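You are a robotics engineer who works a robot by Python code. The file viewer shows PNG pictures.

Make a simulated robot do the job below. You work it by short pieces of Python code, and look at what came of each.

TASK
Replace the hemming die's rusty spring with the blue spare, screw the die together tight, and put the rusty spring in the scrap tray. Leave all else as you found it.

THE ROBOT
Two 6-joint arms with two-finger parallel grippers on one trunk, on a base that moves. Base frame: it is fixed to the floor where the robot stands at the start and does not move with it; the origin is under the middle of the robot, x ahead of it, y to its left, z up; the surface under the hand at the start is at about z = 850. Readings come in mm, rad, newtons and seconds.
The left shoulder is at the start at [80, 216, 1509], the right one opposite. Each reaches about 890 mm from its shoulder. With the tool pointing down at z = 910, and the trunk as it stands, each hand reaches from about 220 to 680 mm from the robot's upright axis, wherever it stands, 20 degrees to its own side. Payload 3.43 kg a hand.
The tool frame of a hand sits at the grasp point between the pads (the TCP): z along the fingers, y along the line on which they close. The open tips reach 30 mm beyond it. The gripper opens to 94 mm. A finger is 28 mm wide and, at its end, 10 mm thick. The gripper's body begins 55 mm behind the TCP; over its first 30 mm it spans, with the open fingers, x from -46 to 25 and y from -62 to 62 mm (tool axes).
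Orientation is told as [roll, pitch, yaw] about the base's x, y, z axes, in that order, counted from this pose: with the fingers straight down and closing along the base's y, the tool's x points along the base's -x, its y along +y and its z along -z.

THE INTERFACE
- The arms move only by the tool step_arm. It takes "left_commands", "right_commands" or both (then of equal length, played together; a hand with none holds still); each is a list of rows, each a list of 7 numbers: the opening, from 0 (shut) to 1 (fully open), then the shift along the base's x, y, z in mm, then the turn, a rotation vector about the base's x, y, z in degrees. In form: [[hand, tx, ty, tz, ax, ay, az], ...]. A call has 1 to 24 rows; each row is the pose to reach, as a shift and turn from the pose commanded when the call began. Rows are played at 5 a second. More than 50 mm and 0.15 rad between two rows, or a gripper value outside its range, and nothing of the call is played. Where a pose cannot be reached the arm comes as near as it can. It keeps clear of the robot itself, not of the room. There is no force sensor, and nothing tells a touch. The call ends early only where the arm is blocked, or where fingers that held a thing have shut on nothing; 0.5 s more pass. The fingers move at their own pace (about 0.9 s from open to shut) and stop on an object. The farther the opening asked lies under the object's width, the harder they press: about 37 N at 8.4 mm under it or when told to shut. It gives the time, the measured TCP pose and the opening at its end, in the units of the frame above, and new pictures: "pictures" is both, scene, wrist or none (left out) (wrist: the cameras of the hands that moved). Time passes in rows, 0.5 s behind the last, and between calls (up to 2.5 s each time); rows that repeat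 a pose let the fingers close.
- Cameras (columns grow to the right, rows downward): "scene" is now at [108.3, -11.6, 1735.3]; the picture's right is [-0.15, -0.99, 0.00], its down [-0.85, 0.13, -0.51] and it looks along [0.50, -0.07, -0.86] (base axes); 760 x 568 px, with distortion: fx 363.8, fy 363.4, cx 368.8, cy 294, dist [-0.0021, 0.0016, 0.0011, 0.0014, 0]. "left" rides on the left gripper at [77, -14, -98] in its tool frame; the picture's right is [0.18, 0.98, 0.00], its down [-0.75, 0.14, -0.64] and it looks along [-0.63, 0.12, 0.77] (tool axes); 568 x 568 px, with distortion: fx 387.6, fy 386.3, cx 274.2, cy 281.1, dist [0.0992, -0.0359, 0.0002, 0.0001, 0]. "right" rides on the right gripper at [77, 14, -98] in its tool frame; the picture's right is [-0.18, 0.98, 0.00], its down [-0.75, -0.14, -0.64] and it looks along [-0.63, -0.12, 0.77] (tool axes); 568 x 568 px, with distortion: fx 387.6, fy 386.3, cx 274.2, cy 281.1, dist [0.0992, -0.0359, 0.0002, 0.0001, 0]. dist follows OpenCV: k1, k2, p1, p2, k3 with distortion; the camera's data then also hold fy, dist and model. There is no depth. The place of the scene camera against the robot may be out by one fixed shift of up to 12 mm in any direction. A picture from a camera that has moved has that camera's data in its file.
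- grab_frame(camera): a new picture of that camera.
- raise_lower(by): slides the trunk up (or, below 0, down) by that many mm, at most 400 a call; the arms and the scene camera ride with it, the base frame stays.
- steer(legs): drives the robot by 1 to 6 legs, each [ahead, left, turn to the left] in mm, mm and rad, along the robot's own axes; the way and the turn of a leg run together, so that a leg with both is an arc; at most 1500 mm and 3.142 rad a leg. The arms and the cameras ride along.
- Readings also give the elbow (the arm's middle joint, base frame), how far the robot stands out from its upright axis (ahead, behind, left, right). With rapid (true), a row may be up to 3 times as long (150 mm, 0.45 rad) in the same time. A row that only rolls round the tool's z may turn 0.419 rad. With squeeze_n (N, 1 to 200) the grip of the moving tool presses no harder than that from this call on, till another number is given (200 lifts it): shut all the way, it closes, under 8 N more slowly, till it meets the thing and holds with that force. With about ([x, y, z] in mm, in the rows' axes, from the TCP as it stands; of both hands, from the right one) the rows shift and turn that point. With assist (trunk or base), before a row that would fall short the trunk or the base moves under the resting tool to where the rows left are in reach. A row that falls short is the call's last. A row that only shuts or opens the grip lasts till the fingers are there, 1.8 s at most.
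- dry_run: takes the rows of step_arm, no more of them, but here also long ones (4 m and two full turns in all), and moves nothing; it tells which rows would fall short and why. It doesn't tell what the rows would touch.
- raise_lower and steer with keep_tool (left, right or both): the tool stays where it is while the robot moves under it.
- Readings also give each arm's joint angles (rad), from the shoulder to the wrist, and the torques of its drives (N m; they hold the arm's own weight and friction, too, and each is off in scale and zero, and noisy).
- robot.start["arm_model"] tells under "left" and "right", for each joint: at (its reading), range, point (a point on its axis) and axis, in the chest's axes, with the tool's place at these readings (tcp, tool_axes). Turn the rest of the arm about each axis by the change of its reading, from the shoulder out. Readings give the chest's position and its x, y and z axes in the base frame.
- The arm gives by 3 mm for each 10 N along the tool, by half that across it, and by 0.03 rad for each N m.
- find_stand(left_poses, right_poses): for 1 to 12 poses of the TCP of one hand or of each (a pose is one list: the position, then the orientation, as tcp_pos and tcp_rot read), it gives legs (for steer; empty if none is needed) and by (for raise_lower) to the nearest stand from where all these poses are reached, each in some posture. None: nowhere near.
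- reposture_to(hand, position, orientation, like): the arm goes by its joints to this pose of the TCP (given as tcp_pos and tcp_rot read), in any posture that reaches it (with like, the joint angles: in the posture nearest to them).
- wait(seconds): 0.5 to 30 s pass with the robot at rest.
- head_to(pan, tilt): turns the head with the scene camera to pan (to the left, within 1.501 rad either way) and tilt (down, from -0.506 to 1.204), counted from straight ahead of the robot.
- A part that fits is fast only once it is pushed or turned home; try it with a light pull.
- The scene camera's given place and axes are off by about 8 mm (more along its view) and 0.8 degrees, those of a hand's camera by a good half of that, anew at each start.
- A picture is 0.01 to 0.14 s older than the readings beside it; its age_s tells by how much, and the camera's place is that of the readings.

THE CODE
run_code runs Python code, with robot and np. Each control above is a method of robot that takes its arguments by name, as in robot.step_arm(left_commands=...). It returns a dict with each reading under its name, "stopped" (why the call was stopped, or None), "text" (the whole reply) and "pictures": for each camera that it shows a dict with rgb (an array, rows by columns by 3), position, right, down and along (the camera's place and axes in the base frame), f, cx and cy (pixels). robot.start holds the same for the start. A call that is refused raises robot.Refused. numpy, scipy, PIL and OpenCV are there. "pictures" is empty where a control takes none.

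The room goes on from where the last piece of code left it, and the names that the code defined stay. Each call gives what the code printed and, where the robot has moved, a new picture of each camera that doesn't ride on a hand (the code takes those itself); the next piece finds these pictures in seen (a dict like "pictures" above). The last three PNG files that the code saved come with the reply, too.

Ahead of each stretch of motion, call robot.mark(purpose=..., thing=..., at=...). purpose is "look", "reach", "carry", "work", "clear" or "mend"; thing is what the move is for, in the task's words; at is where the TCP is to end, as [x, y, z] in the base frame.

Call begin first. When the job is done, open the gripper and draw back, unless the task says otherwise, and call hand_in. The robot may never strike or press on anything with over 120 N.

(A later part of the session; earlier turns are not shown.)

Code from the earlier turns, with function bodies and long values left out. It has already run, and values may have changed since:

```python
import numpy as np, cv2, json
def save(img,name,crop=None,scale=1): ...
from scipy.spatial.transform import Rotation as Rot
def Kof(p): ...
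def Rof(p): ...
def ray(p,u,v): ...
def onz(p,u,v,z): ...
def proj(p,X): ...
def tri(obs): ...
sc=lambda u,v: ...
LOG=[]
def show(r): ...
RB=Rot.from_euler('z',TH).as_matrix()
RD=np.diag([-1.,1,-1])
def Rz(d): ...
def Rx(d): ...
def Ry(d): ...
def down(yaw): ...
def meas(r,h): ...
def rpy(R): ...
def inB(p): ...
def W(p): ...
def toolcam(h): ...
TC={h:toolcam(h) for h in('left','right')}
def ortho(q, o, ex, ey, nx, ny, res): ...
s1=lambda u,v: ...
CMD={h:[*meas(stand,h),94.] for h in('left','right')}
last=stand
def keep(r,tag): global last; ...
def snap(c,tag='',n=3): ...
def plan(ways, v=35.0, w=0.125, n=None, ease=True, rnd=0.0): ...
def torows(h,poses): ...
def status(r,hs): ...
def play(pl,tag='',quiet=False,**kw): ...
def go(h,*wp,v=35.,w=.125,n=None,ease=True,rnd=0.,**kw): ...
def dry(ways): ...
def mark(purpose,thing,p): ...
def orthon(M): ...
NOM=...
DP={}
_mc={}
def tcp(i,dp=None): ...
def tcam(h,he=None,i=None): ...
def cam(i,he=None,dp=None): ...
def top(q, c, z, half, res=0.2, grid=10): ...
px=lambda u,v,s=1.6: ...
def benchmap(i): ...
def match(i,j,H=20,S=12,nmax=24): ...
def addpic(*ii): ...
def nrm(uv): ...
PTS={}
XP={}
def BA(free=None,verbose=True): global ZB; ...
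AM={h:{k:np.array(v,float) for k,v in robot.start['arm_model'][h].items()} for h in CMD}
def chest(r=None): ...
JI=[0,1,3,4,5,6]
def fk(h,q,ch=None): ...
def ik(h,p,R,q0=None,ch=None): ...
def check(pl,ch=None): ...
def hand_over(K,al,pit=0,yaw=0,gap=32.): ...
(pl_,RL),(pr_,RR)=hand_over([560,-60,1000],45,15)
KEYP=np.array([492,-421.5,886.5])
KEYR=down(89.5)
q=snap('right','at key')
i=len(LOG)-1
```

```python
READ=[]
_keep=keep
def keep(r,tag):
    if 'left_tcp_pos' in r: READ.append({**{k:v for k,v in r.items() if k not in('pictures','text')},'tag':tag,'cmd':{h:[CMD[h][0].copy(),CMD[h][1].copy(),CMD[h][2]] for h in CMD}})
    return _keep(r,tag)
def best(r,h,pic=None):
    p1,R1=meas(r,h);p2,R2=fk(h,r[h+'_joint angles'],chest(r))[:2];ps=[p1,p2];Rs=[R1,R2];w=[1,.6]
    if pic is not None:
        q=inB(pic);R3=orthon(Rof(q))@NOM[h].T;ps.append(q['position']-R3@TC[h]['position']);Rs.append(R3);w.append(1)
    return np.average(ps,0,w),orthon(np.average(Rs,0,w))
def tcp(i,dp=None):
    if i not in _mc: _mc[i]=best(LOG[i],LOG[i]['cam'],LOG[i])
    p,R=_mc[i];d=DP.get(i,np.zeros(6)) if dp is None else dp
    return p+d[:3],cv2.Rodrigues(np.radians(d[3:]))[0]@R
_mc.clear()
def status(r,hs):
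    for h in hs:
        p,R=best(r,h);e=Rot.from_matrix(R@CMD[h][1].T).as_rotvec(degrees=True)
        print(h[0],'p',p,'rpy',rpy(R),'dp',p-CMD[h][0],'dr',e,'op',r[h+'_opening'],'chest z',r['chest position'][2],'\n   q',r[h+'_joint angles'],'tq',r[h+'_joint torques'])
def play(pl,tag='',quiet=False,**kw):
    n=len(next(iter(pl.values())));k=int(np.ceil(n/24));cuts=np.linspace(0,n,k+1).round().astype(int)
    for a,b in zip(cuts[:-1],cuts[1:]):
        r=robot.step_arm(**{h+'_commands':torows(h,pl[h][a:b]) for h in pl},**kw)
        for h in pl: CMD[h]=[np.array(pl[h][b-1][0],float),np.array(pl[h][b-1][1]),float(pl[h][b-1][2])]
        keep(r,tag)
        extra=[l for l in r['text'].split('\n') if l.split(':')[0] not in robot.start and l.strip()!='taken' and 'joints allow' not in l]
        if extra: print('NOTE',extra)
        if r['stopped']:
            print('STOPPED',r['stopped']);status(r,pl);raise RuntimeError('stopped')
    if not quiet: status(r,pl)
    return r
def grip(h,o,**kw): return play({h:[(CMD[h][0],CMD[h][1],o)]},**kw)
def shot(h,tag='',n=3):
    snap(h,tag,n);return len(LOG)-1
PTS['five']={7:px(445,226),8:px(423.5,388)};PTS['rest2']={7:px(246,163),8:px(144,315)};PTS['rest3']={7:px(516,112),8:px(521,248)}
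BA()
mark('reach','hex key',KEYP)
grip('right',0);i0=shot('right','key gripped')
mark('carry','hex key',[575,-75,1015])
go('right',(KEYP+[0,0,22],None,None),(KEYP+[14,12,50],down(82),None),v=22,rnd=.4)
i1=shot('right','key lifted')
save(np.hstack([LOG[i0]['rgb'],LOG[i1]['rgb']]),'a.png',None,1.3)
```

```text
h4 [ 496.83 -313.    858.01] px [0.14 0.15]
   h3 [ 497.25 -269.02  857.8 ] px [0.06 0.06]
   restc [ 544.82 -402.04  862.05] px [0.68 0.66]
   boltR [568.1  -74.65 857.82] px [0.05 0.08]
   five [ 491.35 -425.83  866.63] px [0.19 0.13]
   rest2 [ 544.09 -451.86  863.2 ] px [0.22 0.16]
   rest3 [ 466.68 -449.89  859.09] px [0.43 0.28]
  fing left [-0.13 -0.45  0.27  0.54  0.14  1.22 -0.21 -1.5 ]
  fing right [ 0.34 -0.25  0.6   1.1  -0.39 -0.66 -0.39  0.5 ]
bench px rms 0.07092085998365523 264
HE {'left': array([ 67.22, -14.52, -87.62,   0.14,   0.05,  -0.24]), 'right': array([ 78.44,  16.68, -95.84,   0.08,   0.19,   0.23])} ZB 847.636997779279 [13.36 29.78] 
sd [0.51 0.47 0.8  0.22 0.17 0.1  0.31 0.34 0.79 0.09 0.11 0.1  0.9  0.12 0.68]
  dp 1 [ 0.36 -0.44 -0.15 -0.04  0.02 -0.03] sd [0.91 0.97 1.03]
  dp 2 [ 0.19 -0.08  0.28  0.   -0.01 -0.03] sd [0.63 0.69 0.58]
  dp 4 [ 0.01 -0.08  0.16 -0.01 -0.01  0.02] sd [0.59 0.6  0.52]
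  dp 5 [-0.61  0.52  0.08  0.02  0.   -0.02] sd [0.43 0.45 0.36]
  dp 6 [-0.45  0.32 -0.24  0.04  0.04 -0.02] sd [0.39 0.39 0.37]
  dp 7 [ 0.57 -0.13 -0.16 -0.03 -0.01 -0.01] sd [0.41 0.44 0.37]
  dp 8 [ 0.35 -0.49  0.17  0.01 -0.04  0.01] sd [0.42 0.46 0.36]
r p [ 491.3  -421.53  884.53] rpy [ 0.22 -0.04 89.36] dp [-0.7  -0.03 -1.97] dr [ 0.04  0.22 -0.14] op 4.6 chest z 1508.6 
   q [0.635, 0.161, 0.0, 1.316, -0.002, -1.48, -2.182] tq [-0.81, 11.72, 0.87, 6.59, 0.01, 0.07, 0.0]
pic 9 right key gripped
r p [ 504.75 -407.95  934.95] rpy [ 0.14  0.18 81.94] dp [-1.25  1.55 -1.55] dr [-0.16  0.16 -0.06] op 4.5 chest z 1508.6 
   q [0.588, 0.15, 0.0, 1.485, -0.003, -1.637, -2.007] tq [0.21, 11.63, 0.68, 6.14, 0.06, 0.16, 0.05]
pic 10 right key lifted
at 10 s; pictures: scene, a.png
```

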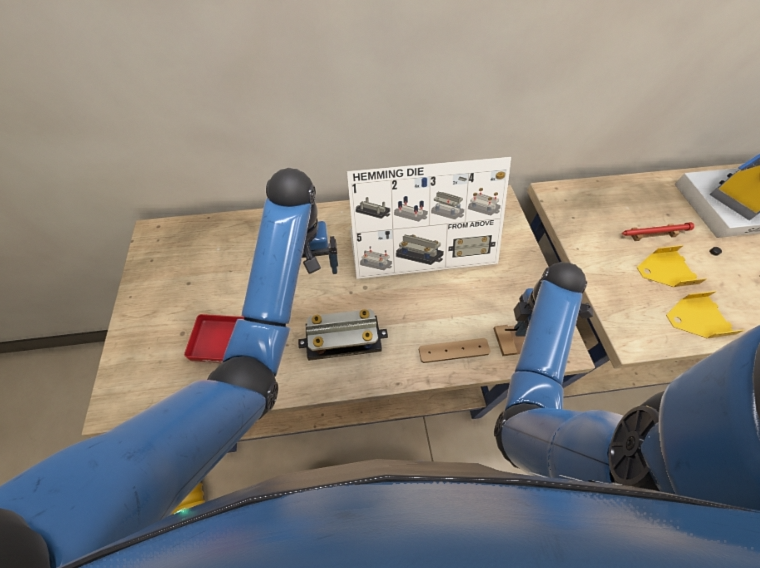

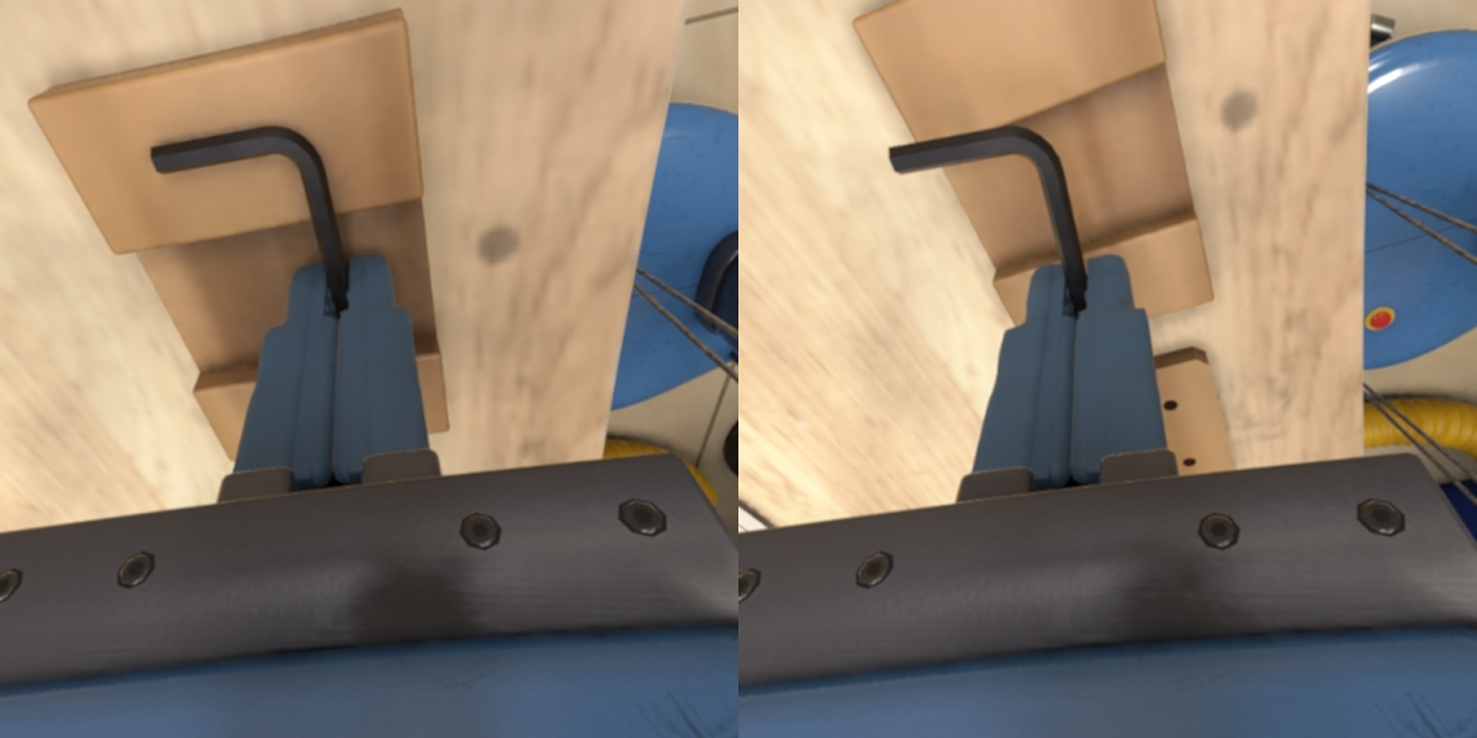

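```python
CMD['right'][0]=CMD['right'][0]+[-.6,0,-1.2]
HK=[560,-60,1000]
(HPL,HRL),(HPR,HRR)=hand_over(HK,45,0,gap=32)
pl=plan({'left':[([600,30,1075],Rx(-22)@RD,60),(HPL-HRL[:,2]*35,HRL,24)],'right':[([565,-255,975],Rx(20)@down(42),0),(HPR,HRR,0)]},rnd=1.5)
assert check(pl)
mark('carry','hex key',HPR)
play(pl)
il=shot('left','pre handover');ir=shot('right','pre handover')
save(LOG[il]['rgb'],'a.png',None,1.6);save(LOG[ir]['rgb'],'b.png',None,1.6)
```

```text
check left 15 rows, min margin (0.01, 4) end q [-0.31  0.19  0.    1.57  0.74 -1.5   0.34]
check right 15 rows, min margin (0.16, 4) end q [ 0.09  0.21  0.    1.47  0.79 -1.71  0.02]
l p [ 561.7   -21.66 1037.73] rpy [-45.07   0.03   0.25] dp [ 1.7   0.51 -0.1 ] dr [-0.07  0.03  0.25] op 23.1 chest z 1508.6 
   q [-0.311, 0.19, 0.0, 1.569, 0.744, -1.496, 0.347] tq [-1.19, 11.34, -1.04, 8.69, 0.72, 0.16, -0.02]
r p [ 590.73  -74.81 1014.9 ] rpy [45.02  0.11  0.12] dp [-1.27  0.04  0.05] dr [0.02 0.11 0.12] op 4.5 chest z 1508.6 
   q [0.094, 0.209, 0.0, 1.471, 0.791, -1.709, 0.019] tq [-0.57, 13.02, 0.66, 6.44, 0.81, 0.06, 0.03]
pic 11 left pre handover
pic 12 right pre handover
at 14 s; pictures: scene, a.png, b.png
```

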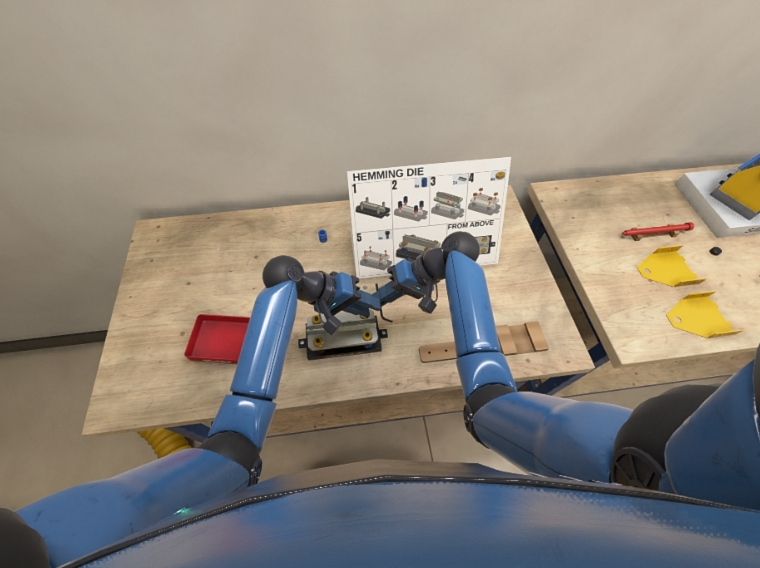

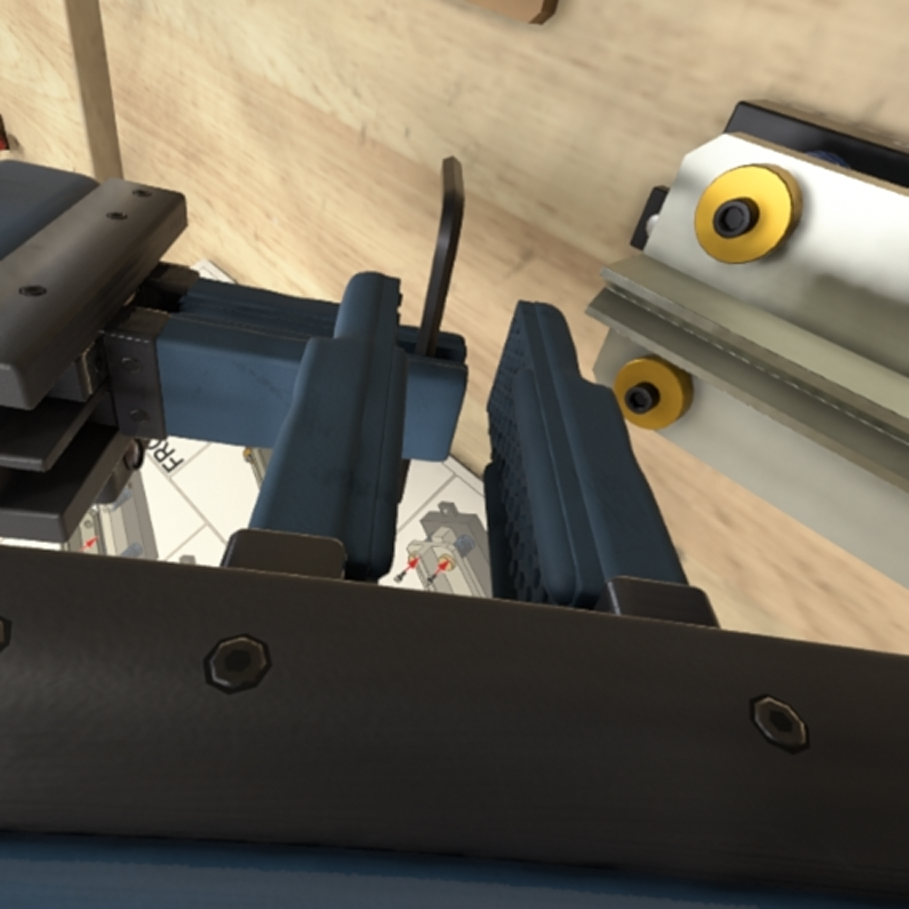

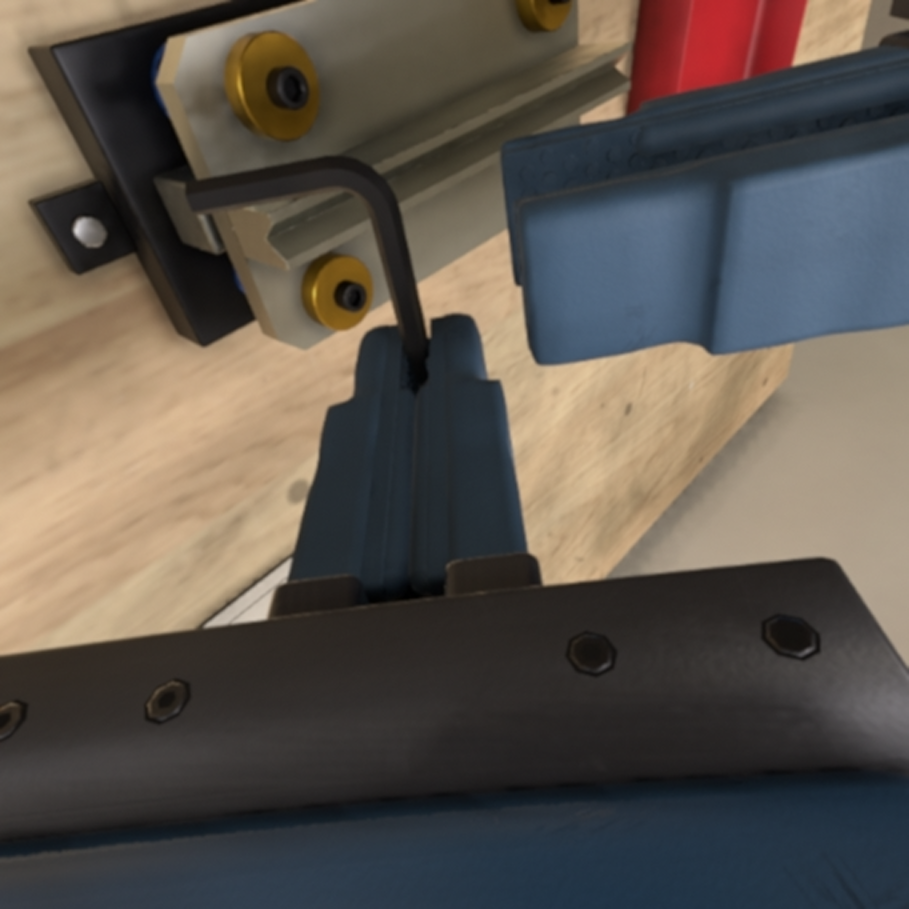

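```python
def zoom(i,u,v,half=30,s=7,gam=.7,marks=(),lines=()):
    u0,v0=int(round(u))-half,int(round(v))-half
    M=np.array([[s,0,-u0*s],[0,s,-v0*s]],float)
    im=cv2.warpAffine(LOG[i]['rgb'],M,(2*half*s,2*half*s),flags=cv2.INTER_CUBIC);im=(255*(im/255.)**gam).astype('u1')
    st=10 if s>=5 else 20
    for x in range(-(-u0//st)*st,u0+2*half,st):
        cv2.putText(im,str(x),((x-u0)*s-10,20),0,.35,(255,0,0),1);cv2.line(im,((x-u0)*s,0),((x-u0)*s,8),(255,0,0),1)
    for y in range(-(-v0//st)*st,v0+2*half,st):
        cv2.putText(im,str(y),(10,(y-v0)*s+4),0,.35,(255,0,0),1);cv2.line(im,(0,(y-v0)*s),(8,(y-v0)*s),(255,0,0),1)
    for x in range(-(-u0//st)*st,u0+2*half,st):
        for y in range(-(-v0//st)*st,v0+2*half,st): cv2.circle(im,((x-u0)*s,(y-v0)*s),1,(0,255,255),-1)
    for m in marks: cv2.drawMarker(im,(int(round((m[0]-u0)*s)),int(round((m[1]-v0)*s))),(0,255,0),0,9,1)
    for L in lines:
        for m in L: cv2.circle(im,(int(round((m[0]-u0)*s*8)),int(round((m[1]-v0)*s*8))),6,(255,0,255),-1,cv2.LINE_AA,3)
    cv2.putText(im,'#%d'%i,(2*half*s-45,2*half*s-8),0,.5,(0,255,0),1)
    return im
def tile(ims,nc,name='a.png'):
    ims=list(ims)
    while len(ims)%nc: ims.append(0*ims[0])
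    save(np.vstack([np.hstack(ims[k:k+nc]) for k in range(0,len(ims),nc)]),name)
addpic(11,12)
tile([zoom(11,*px(735,216)),zoom(11,*px(640,398)),zoom(12,*px(290,88)),zoom(12,*px(351,296)),zoom(2,*px(696,277)),zoom(4,*px(485,40))],3)
tile([zoom(11,*px(605,295),35,6),zoom(12,*px(265,235),35,6),zoom(2,*px(670,150),35,6),zoom(12,*px(90,232),35,6),zoom(11,*px(705,145),35,6),zoom(12,*px(175,60),35,6)],3,'b.png')
```

```text
11 {5: 24, 6: 24, 7: 24, 8: 4}
12 {2: 23, 4: 24}
at 14 s; pictures: a.png, b.png
```

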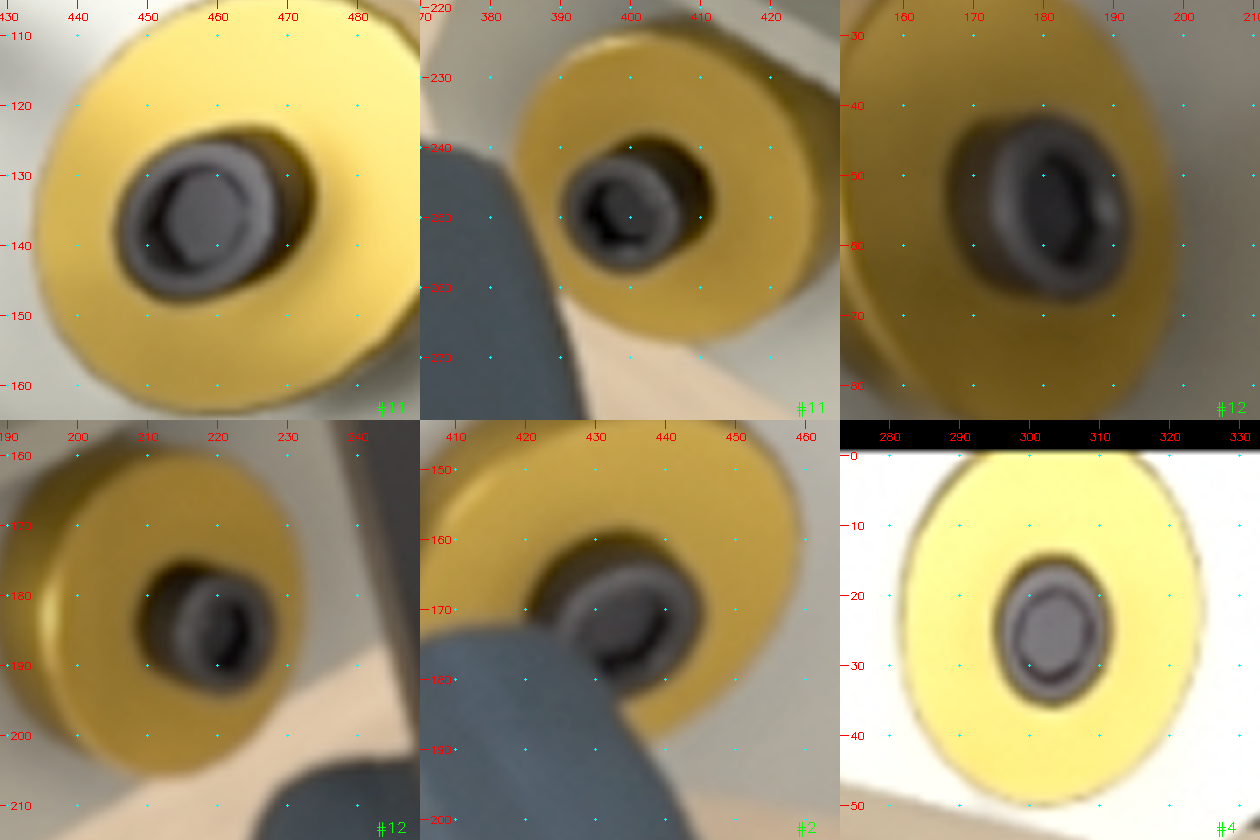

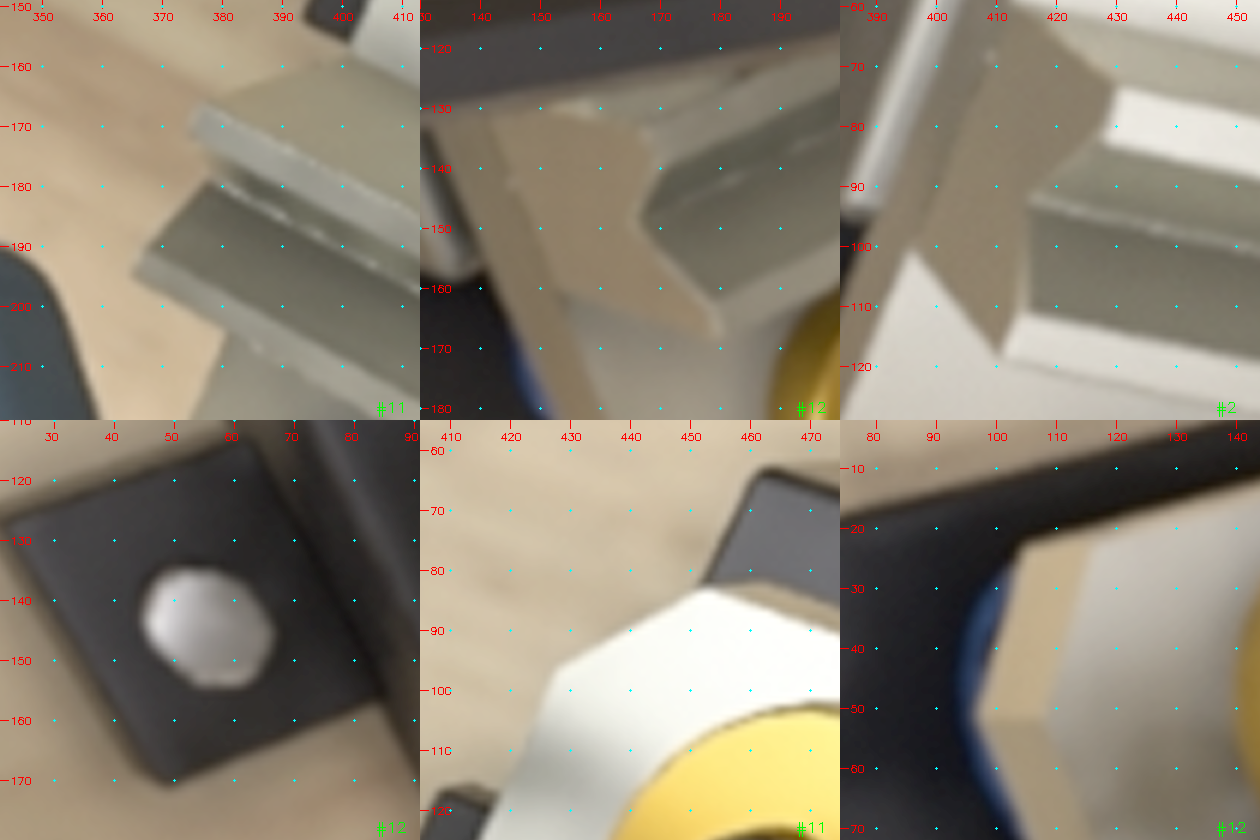

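```python
PTS['NR']={11:(456.9,136.6),12:(182.8,54.8)}
PTS['FR']={11:(398.5,249.6),12:(221.2,185.5),2:(434.3,173)}
PTS['ridgeF']={11:(365,194.3),12:(180.3,168),2:(411,118.5)}
PTS['ridgeN']={11:(376.5,166),2:(430.2,73.5)}
PTS['ridgeFb']={12:(152.5,160.5),2:(396,100.5)}
PTS['plc1']={11:(452,83),12:(116.5,20)}
PTS['plc2']={11:(427.5,96.5),12:(108,52)}
PTS['plc1b']={11:(462,82),12:(104.5,22.5)}
del PTS['rest3']
BA()
tile([top(cam(i),XP[n][:2],XP[n][2],8,.04,0) for i,n in[(11,'NR'),(12,'NR'),(2,'NR'),(11,'FR'),(12,'FR')]]+[top(cam(4),onz(cam(4),303.4,25.3,XP['NR'][2])[:2],XP['NR'][2],8,.04,0)],3)
print('FL',onz(cam(4),303.4,25.3,XP['NR'][2]))
pL,RL=tcp(11);pR,RR=tcp(12)
KEYPTS=np.array([[15,0,0],[30,0,0],[41,0,0],[46.7,-2.3,0],[49,-8,0],[49,-20,0],[49,-33,0]],float)+[0,0,20.5]
X=pR+KEYPTS@RR.T;print((X-pL)@RL)
tile([zoom(11,275,160,80,4,marks=proj(cam(11),X)),zoom(12,195,160,80,4,marks=proj(cam(12),X))],2,'b.png')
```

```text
h4 [ 497.07 -312.88  858.86] px [0.09 0.1 ]
   h3 [ 497.49 -268.87  858.66] px [0.09 0.11]
   restc [ 545.09 -402.02  862.99] px [0.72 0.69]
   boltR [568.35 -74.47 858.85] px [0.06 0.1 ]
   five [ 491.55 -425.84  867.58] px [0.1  0.07]
   rest2 [ 544.39 -451.83  864.03] px [0.17 0.12]
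   NR [538.95 -27.14 928.28] px [0.05 0.05]
   FR [598.78 -27.62 928.13] px [0.16 0.1  0.2 ]
   ridgeF [576.24 -52.23 938.68] px [0.35 0.21 0.25]
   ridgeN [561.06 -52.22 938.21] px [0.07 0.06]
   ridgeFb [576.18 -53.   916.33] px [0.32 0.3 ]
   plc1 [523.34 -43.95 915.64] px [0.54 0.51]
   plc2 [531.82 -52.22 914.89] px [0.24 0.22]
   plc1b [523.63 -44.05 904.64] px [0.22 0.21]
  fing left [-0.32 -0.44  0.09  0.54  0.24  1.26 -0.21 -1.4 ]
  fing right [ 0.55 -0.38  0.82  0.94 -0.38 -0.74 -0.38  0.41]
bench px rms 0.07204886053515315 510
HE {'left': array([ 67.14, -14.79, -88.56,   0.18,   0.17,  -0.21]), 'right': array([ 78.57,  16.81, -96.7 ,   0.03,   0.15,   0.22])} ZB 848.6823750163917 [13.37 28.96] 
sd [0.28 0.28 0.58 0.09 0.09 0.08 0.27 0.25 0.56 0.07 0.07 0.07 0.59 0.11 0.51]
  dp 2 [0.46 0.22 0.44 0.   0.04 0.03] sd [0.38 0.44 0.42]
  dp 4 [ 0.4  -0.09  0.33 -0.06 -0.03  0.03] sd [0.51 0.53 0.48]
  dp 5 [-0.45  0.72  0.36  0.04 -0.01 -0.  ] sd [0.37 0.37 0.32]
  dp 6 [-0.39  0.41 -0.01  0.03  0.03 -0.  ] sd [0.36 0.36 0.34]
  dp 7 [ 0.72 -0.14 -0.12 -0.06 -0.02  0.01] sd [0.38 0.43 0.35]
  dp 8 [ 0.51 -0.46  0.2  -0.01 -0.05  0.01] sd [0.4  0.45 0.33]
  dp 11 [-1.04  0.17 -0.33  0.07  0.02 -0.04] sd [0.38 0.55 0.45]
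  dp 12 [ 0.03 -0.55 -0.56 -0.01  0.01 -0.09] sd [0.37 0.5  0.39]
FL [599.34  92.21 928.28]
[[-14.4   -1.91  54.59]
 [  0.6   -1.86  54.55]
 [ 11.6   -1.82  54.52]
 [ 17.3   -1.8   56.81]
 [ 19.62  -1.79  62.5 ]
 [ 19.65  -1.79  74.5 ]
 [ 19.68  -1.79  87.5 ]]
at 14 s; pictures: a.png, b.png
```

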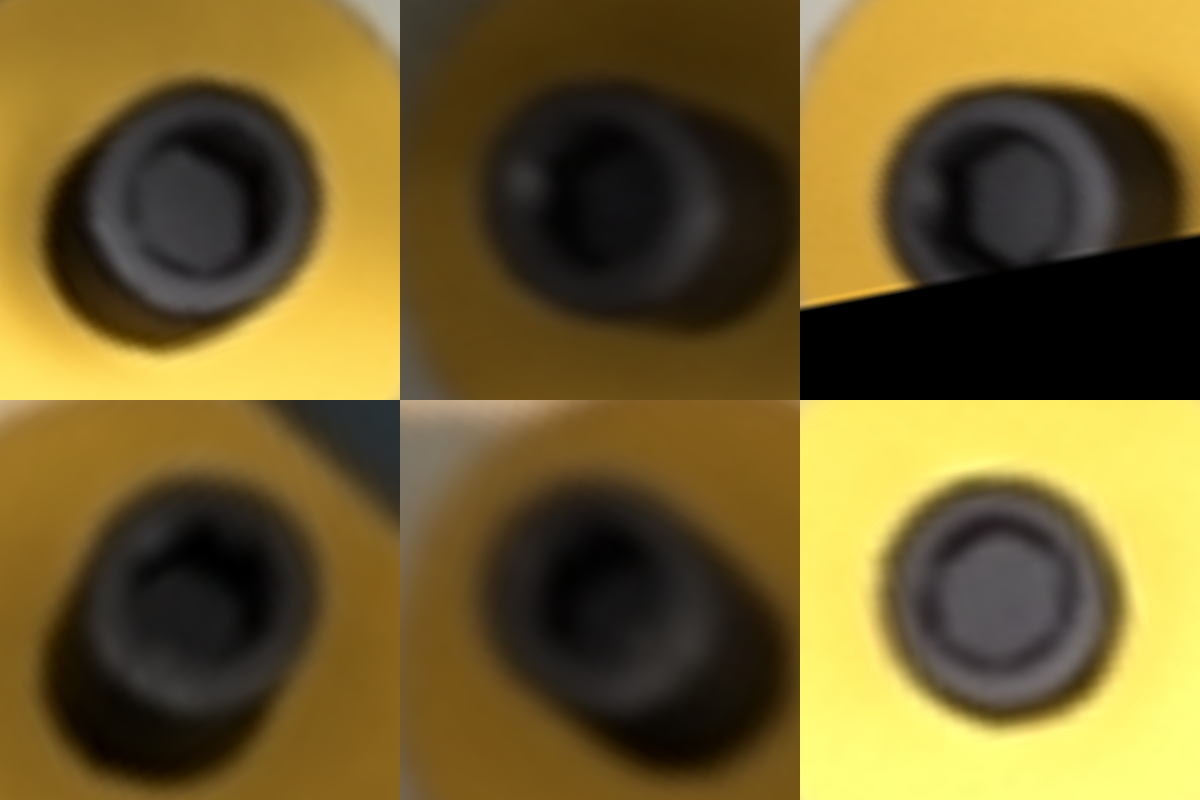

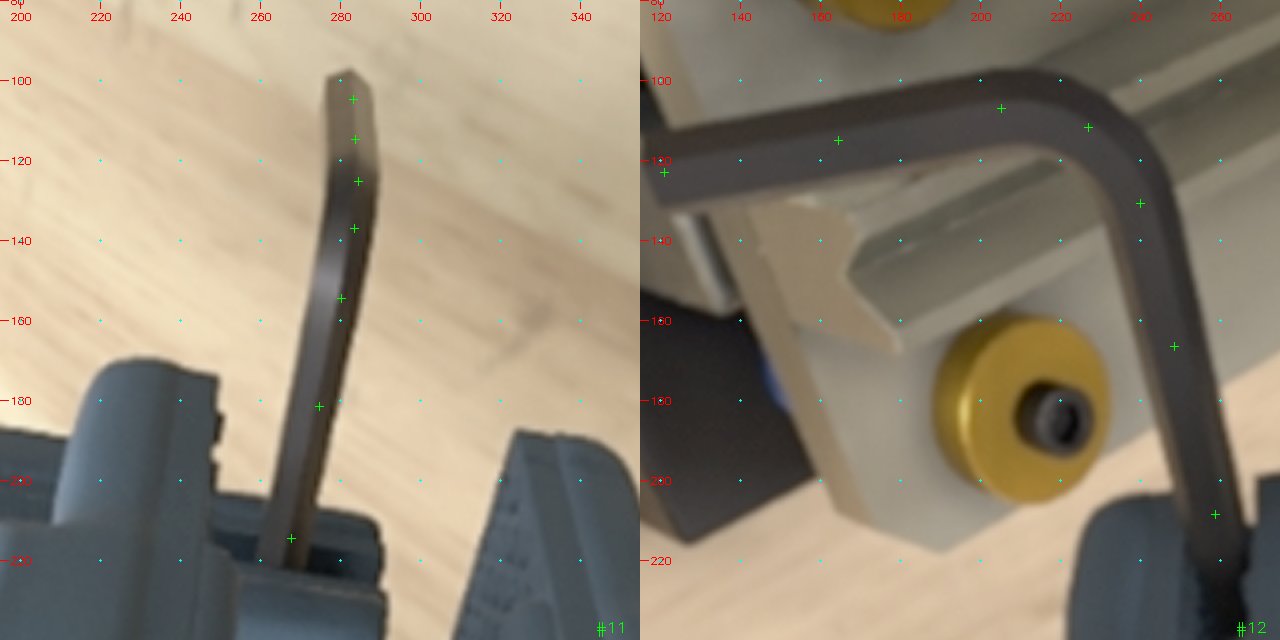

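```python
CMD['left'][0]=CMD['left'][0]+[.7,.5,-.4]
t=pL+RL@np.array([1.8,-2.1,38.5])
mark('reach','hex key',t)
go('left',(t,None,18),v=16)
il=shot('left','at handover');ir=shot('right','at handover')
pL,RL=tcp(il);pR,RR=tcp(ir);X=pR+KEYPTS@RR.T;print((X-pL)@RL)
tile([zoom(il,275,160,80,4,marks=proj(tcam('left'),[[18,0,49],[18,0,35],[18,0,24]])),zoom(ir,195,160,80,4,marks=proj(cam(ir),X))],2,'b.png')
```

```text
l p [ 559.99  -51.15 1011.49] rpy [-45.07   0.12   0.22] dp [ 0.74 -1.33 -0.12] dr [-0.07  0.12  0.22] op 17.1 chest z 1508.6 
   q [-0.375, 0.213, 0.0, 1.457, 0.737, -1.389, 0.333] tq [-1.51, 11.82, -0.81, 9.08, 0.8, 0.22, -0.04]
pic 13 left at handover
pic 14 right at handover
[[-15.87   0.38  14.3 ]
 [ -0.87   0.41  14.28]
 [ 10.13   0.44  14.27]
 [ 15.83   0.45  16.57]
 [ 18.13   0.46  22.27]
 [ 18.14   0.46  34.27]
 [ 18.16   0.46  47.27]]
at 15 s; pictures: scene, b.png
```

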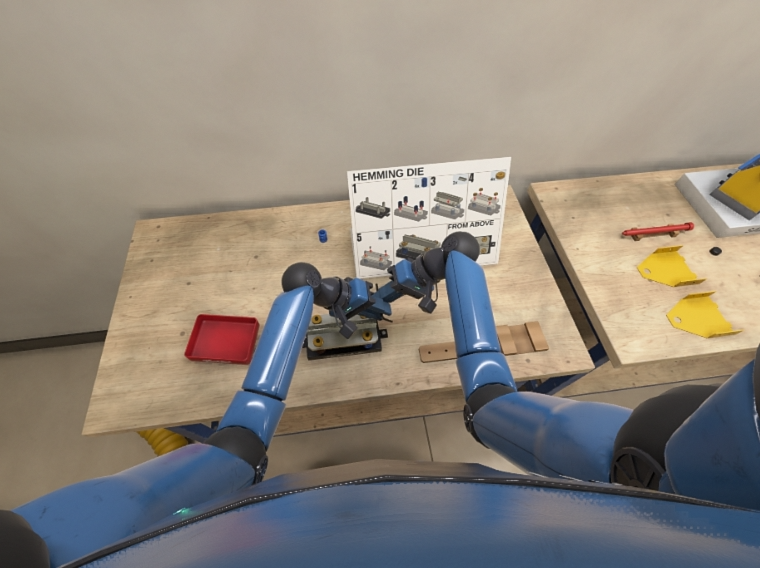

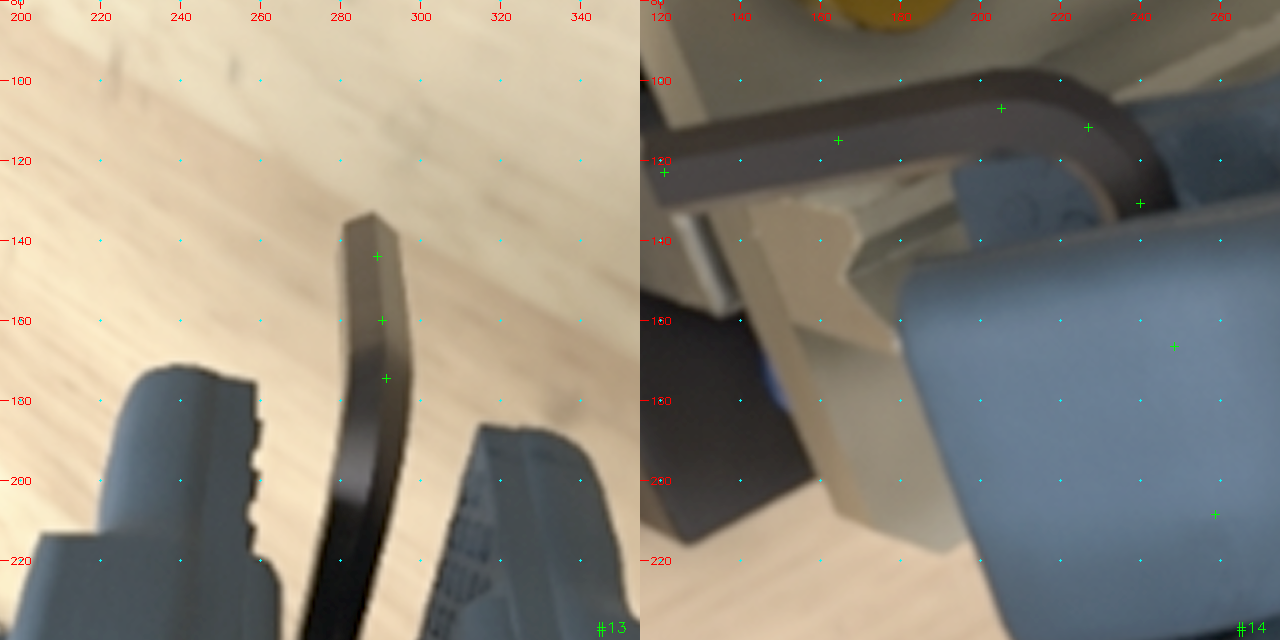

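```python
grip('left',0)
il0=shot('left','both hold');ir0=shot('right','both hold')
HO={h:[CMD[h][0].copy(),CMD[h][1].copy()] for h in CMD}
assert 2.5<last['left_opening']<7
t=CMD['right'][0]-HRR[:,2]*22
mark('clear','hex key',t)
p0=CMD['right'][0].copy()
play({'right':[(p0,HRR,22),(p0-HRR[:,2]*8,HRR,22),(t,HRR,22)]})
il=shot('left','left holds');ir=shot('right','left holds')
tile([zoom(il0,275,160,80,4),zoom(ir0,195,160,80,4),zoom(il,275,160,80,4),zoom(ir,215,130,80,4)],2,'b.png')
```

```text
l p [ 559.49  -51.27 1012.  ] rpy [-44.98   0.1   -0.02] dp [ 0.24 -1.45  0.39] dr [ 0.02  0.1  -0.02] op 3.9 chest z 1508.6 
   q [-0.375, 0.211, 0.0, 1.461, 0.737, -1.393, 0.333] tq [0.32, 11.29, -0.7, 8.0, 0.49, 0.12, 0.06]
pic 15 left both hold
pic 16 right both hold
r p [ 591.55  -89.06 1029.1 ] rpy [45.    0.1   0.11] dp [-0.45  1.35 -1.3 ] dr [-0.    0.1   0.11] op 21.4 chest z 1508.6 
   q [0.127, 0.215, 0.0, 1.511, 0.796, -1.765, 0.03] tq [-0.82, 12.97, 0.66, 6.16, 0.84, 0.0, 0.08]
pic 17 left left holds
pic 18 right left holds
at 17 s; pictures: scene, b.png
```

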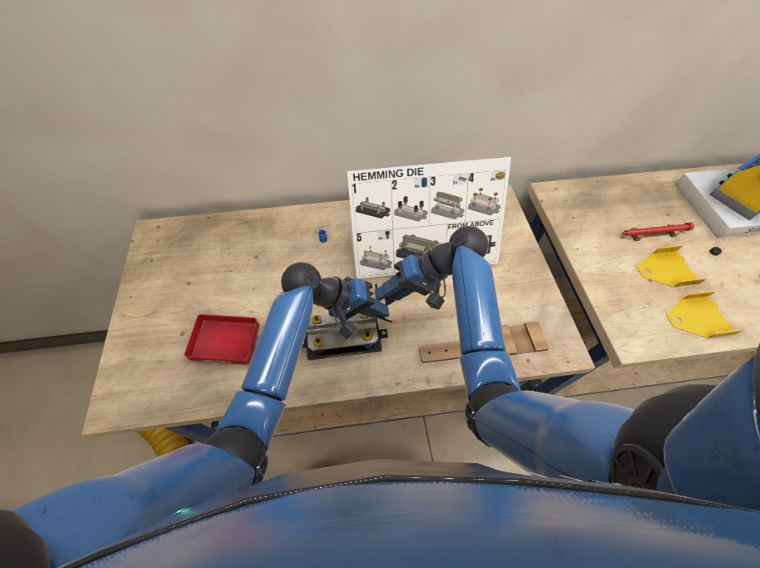

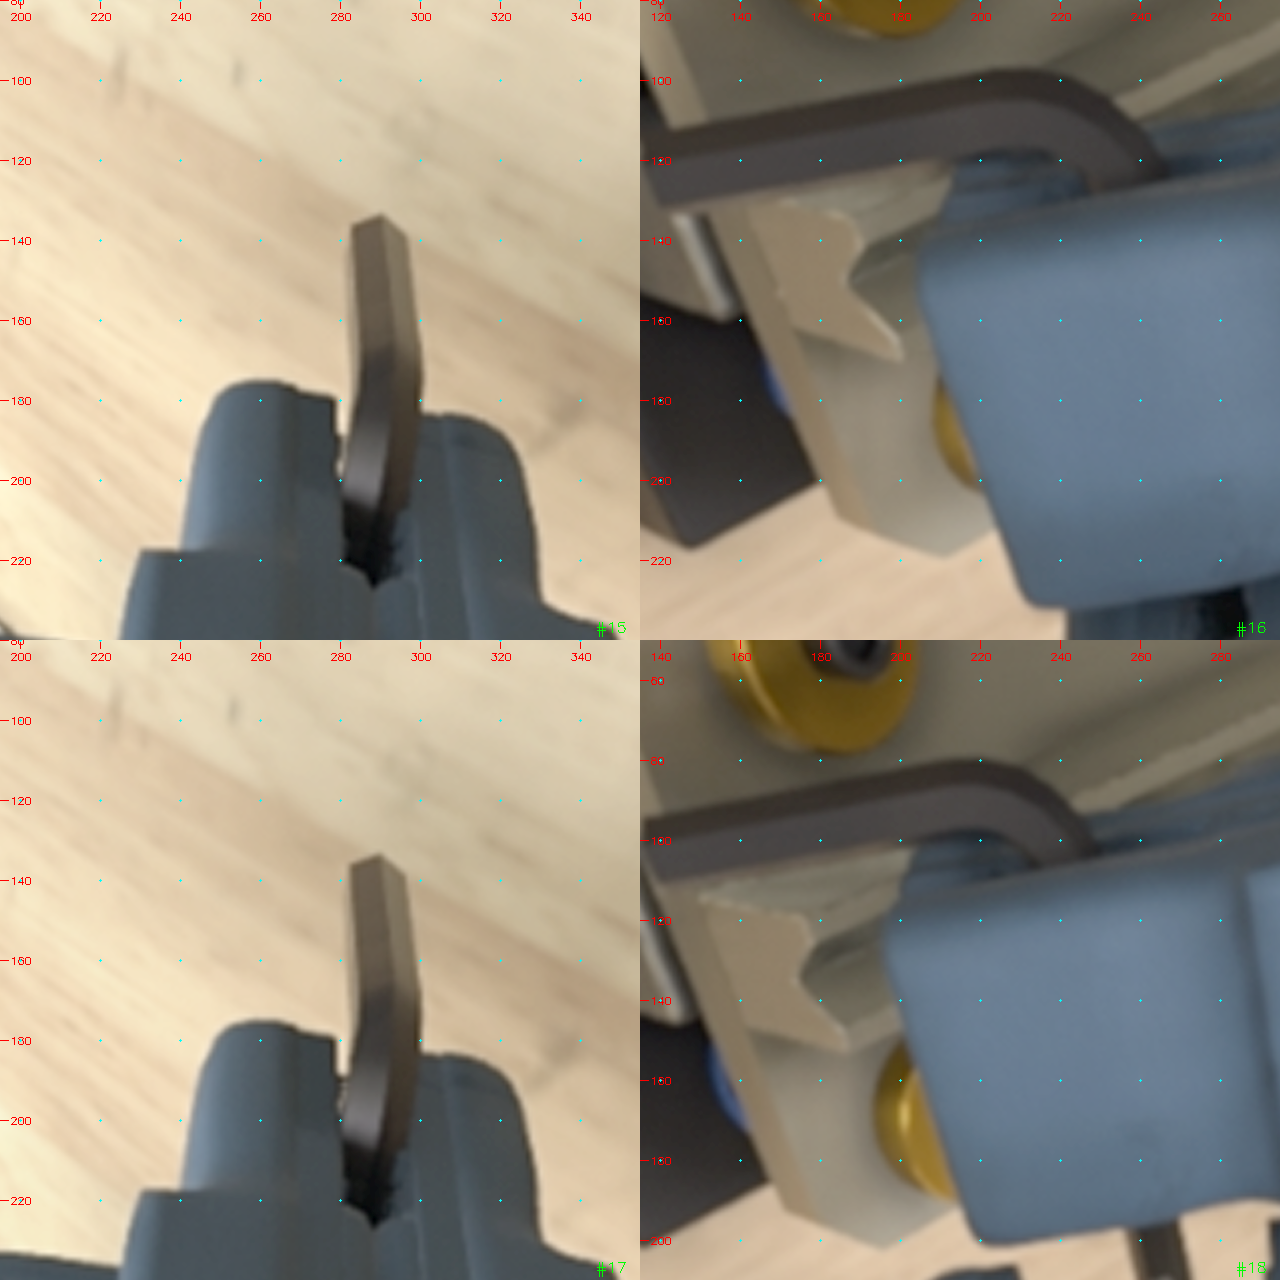

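```python
q=tcam('left')
for z in(47,48):
    c=np.array([onz(q,290,133.3,z),onz(q,282.5,136,z),onz(q,296.3,138.5,z)]);print(c)
KT=np.array([18.9,-.1,47.5])
def keypose(tip,yaw):
    R=down(yaw);return np.array(tip,float)-R@KT,R,0
SC={'NR':XP['NR'][:2].copy(),'FR':XP['FR'][:2].copy(),'FL':np.array([599.3,92.3]),'NL':np.array([539.4,92.8])}
ZH=928.2
PARKR=(np.array([545,-185,990.]),Rx(45)@RD,22)
tl=keypose([*SC['NR'],ZH+6],-60)
pr=CMD['right'][0]
pl=plan({'left':[(CMD['left'][0]+[0,8,0],Rx(-41)@RD,0),(tl[0]+[0,0,16],Rx(-5)@down(-54),0),tl],'right':[(pr+[0,-45,15],None,None),PARKR,PARKR]},rnd=.6)
assert check(pl)
mark('reach','near right screw with the hex key',tl[0])
play(pl)
il=shot('left','over NR');ir=shot('right','over NR')
save(LOG[il]['rgb'],'a.png',None,1.6);save(LOG[ir]['rgb'],'b.png',None,1.6)
addpic(il,ir)
```

```text
[[22.27 -0.71 47.  ]
 [20.91 -3.04 47.  ]
 [20.97  1.8  47.  ]]
[[21.93 -0.6  48.  ]
 [20.57 -2.96 48.  ]
 [20.63  1.92 48.  ]]
check left 13 rows, min margin (0.31, 4) end q [-0.65  0.38  0.    1.31  0.   -1.69 -0.41]
check right 13 rows, min margin (0.14, 4) end q [ 0.37  0.15  0.    1.47  0.76 -1.86 -0.23]
l p [549.19 -45.88 981.27] rpy [ -0.07  -0.02 -59.91] dp [ 0.7  -2.42 -0.43] dr [-0.05  0.05  0.09] op 3.8 chest z 1508.6 
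   q [-0.653, 0.384, 0.0, 1.302, 0.002, -1.686, -0.407] tq [-1.34, 13.89, -0.83, 8.54, 0.03, 0.01, -0.05]
r p [ 545.68 -185.    990.91] rpy [45.01  0.    0.11] dp [ 0.68 -0.    0.91] dr [0.01 0.   0.11] op 21.4 chest z 1508.6 
   q [0.375, 0.154, 0.0, 1.47, 0.761, -1.866, -0.225] tq [-0.73, 11.0, 0.42, 6.32, 0.76, -0.22, 0.06]
pic 19 left over NR
pic 20 right over NR
19 {11: 17}
20 {2: 10, 4: 18, 5: 4, 6: 5, 11: 15, 12: 24, 19: 20}
at 21 s; pictures: scene, a.png, b.png
```

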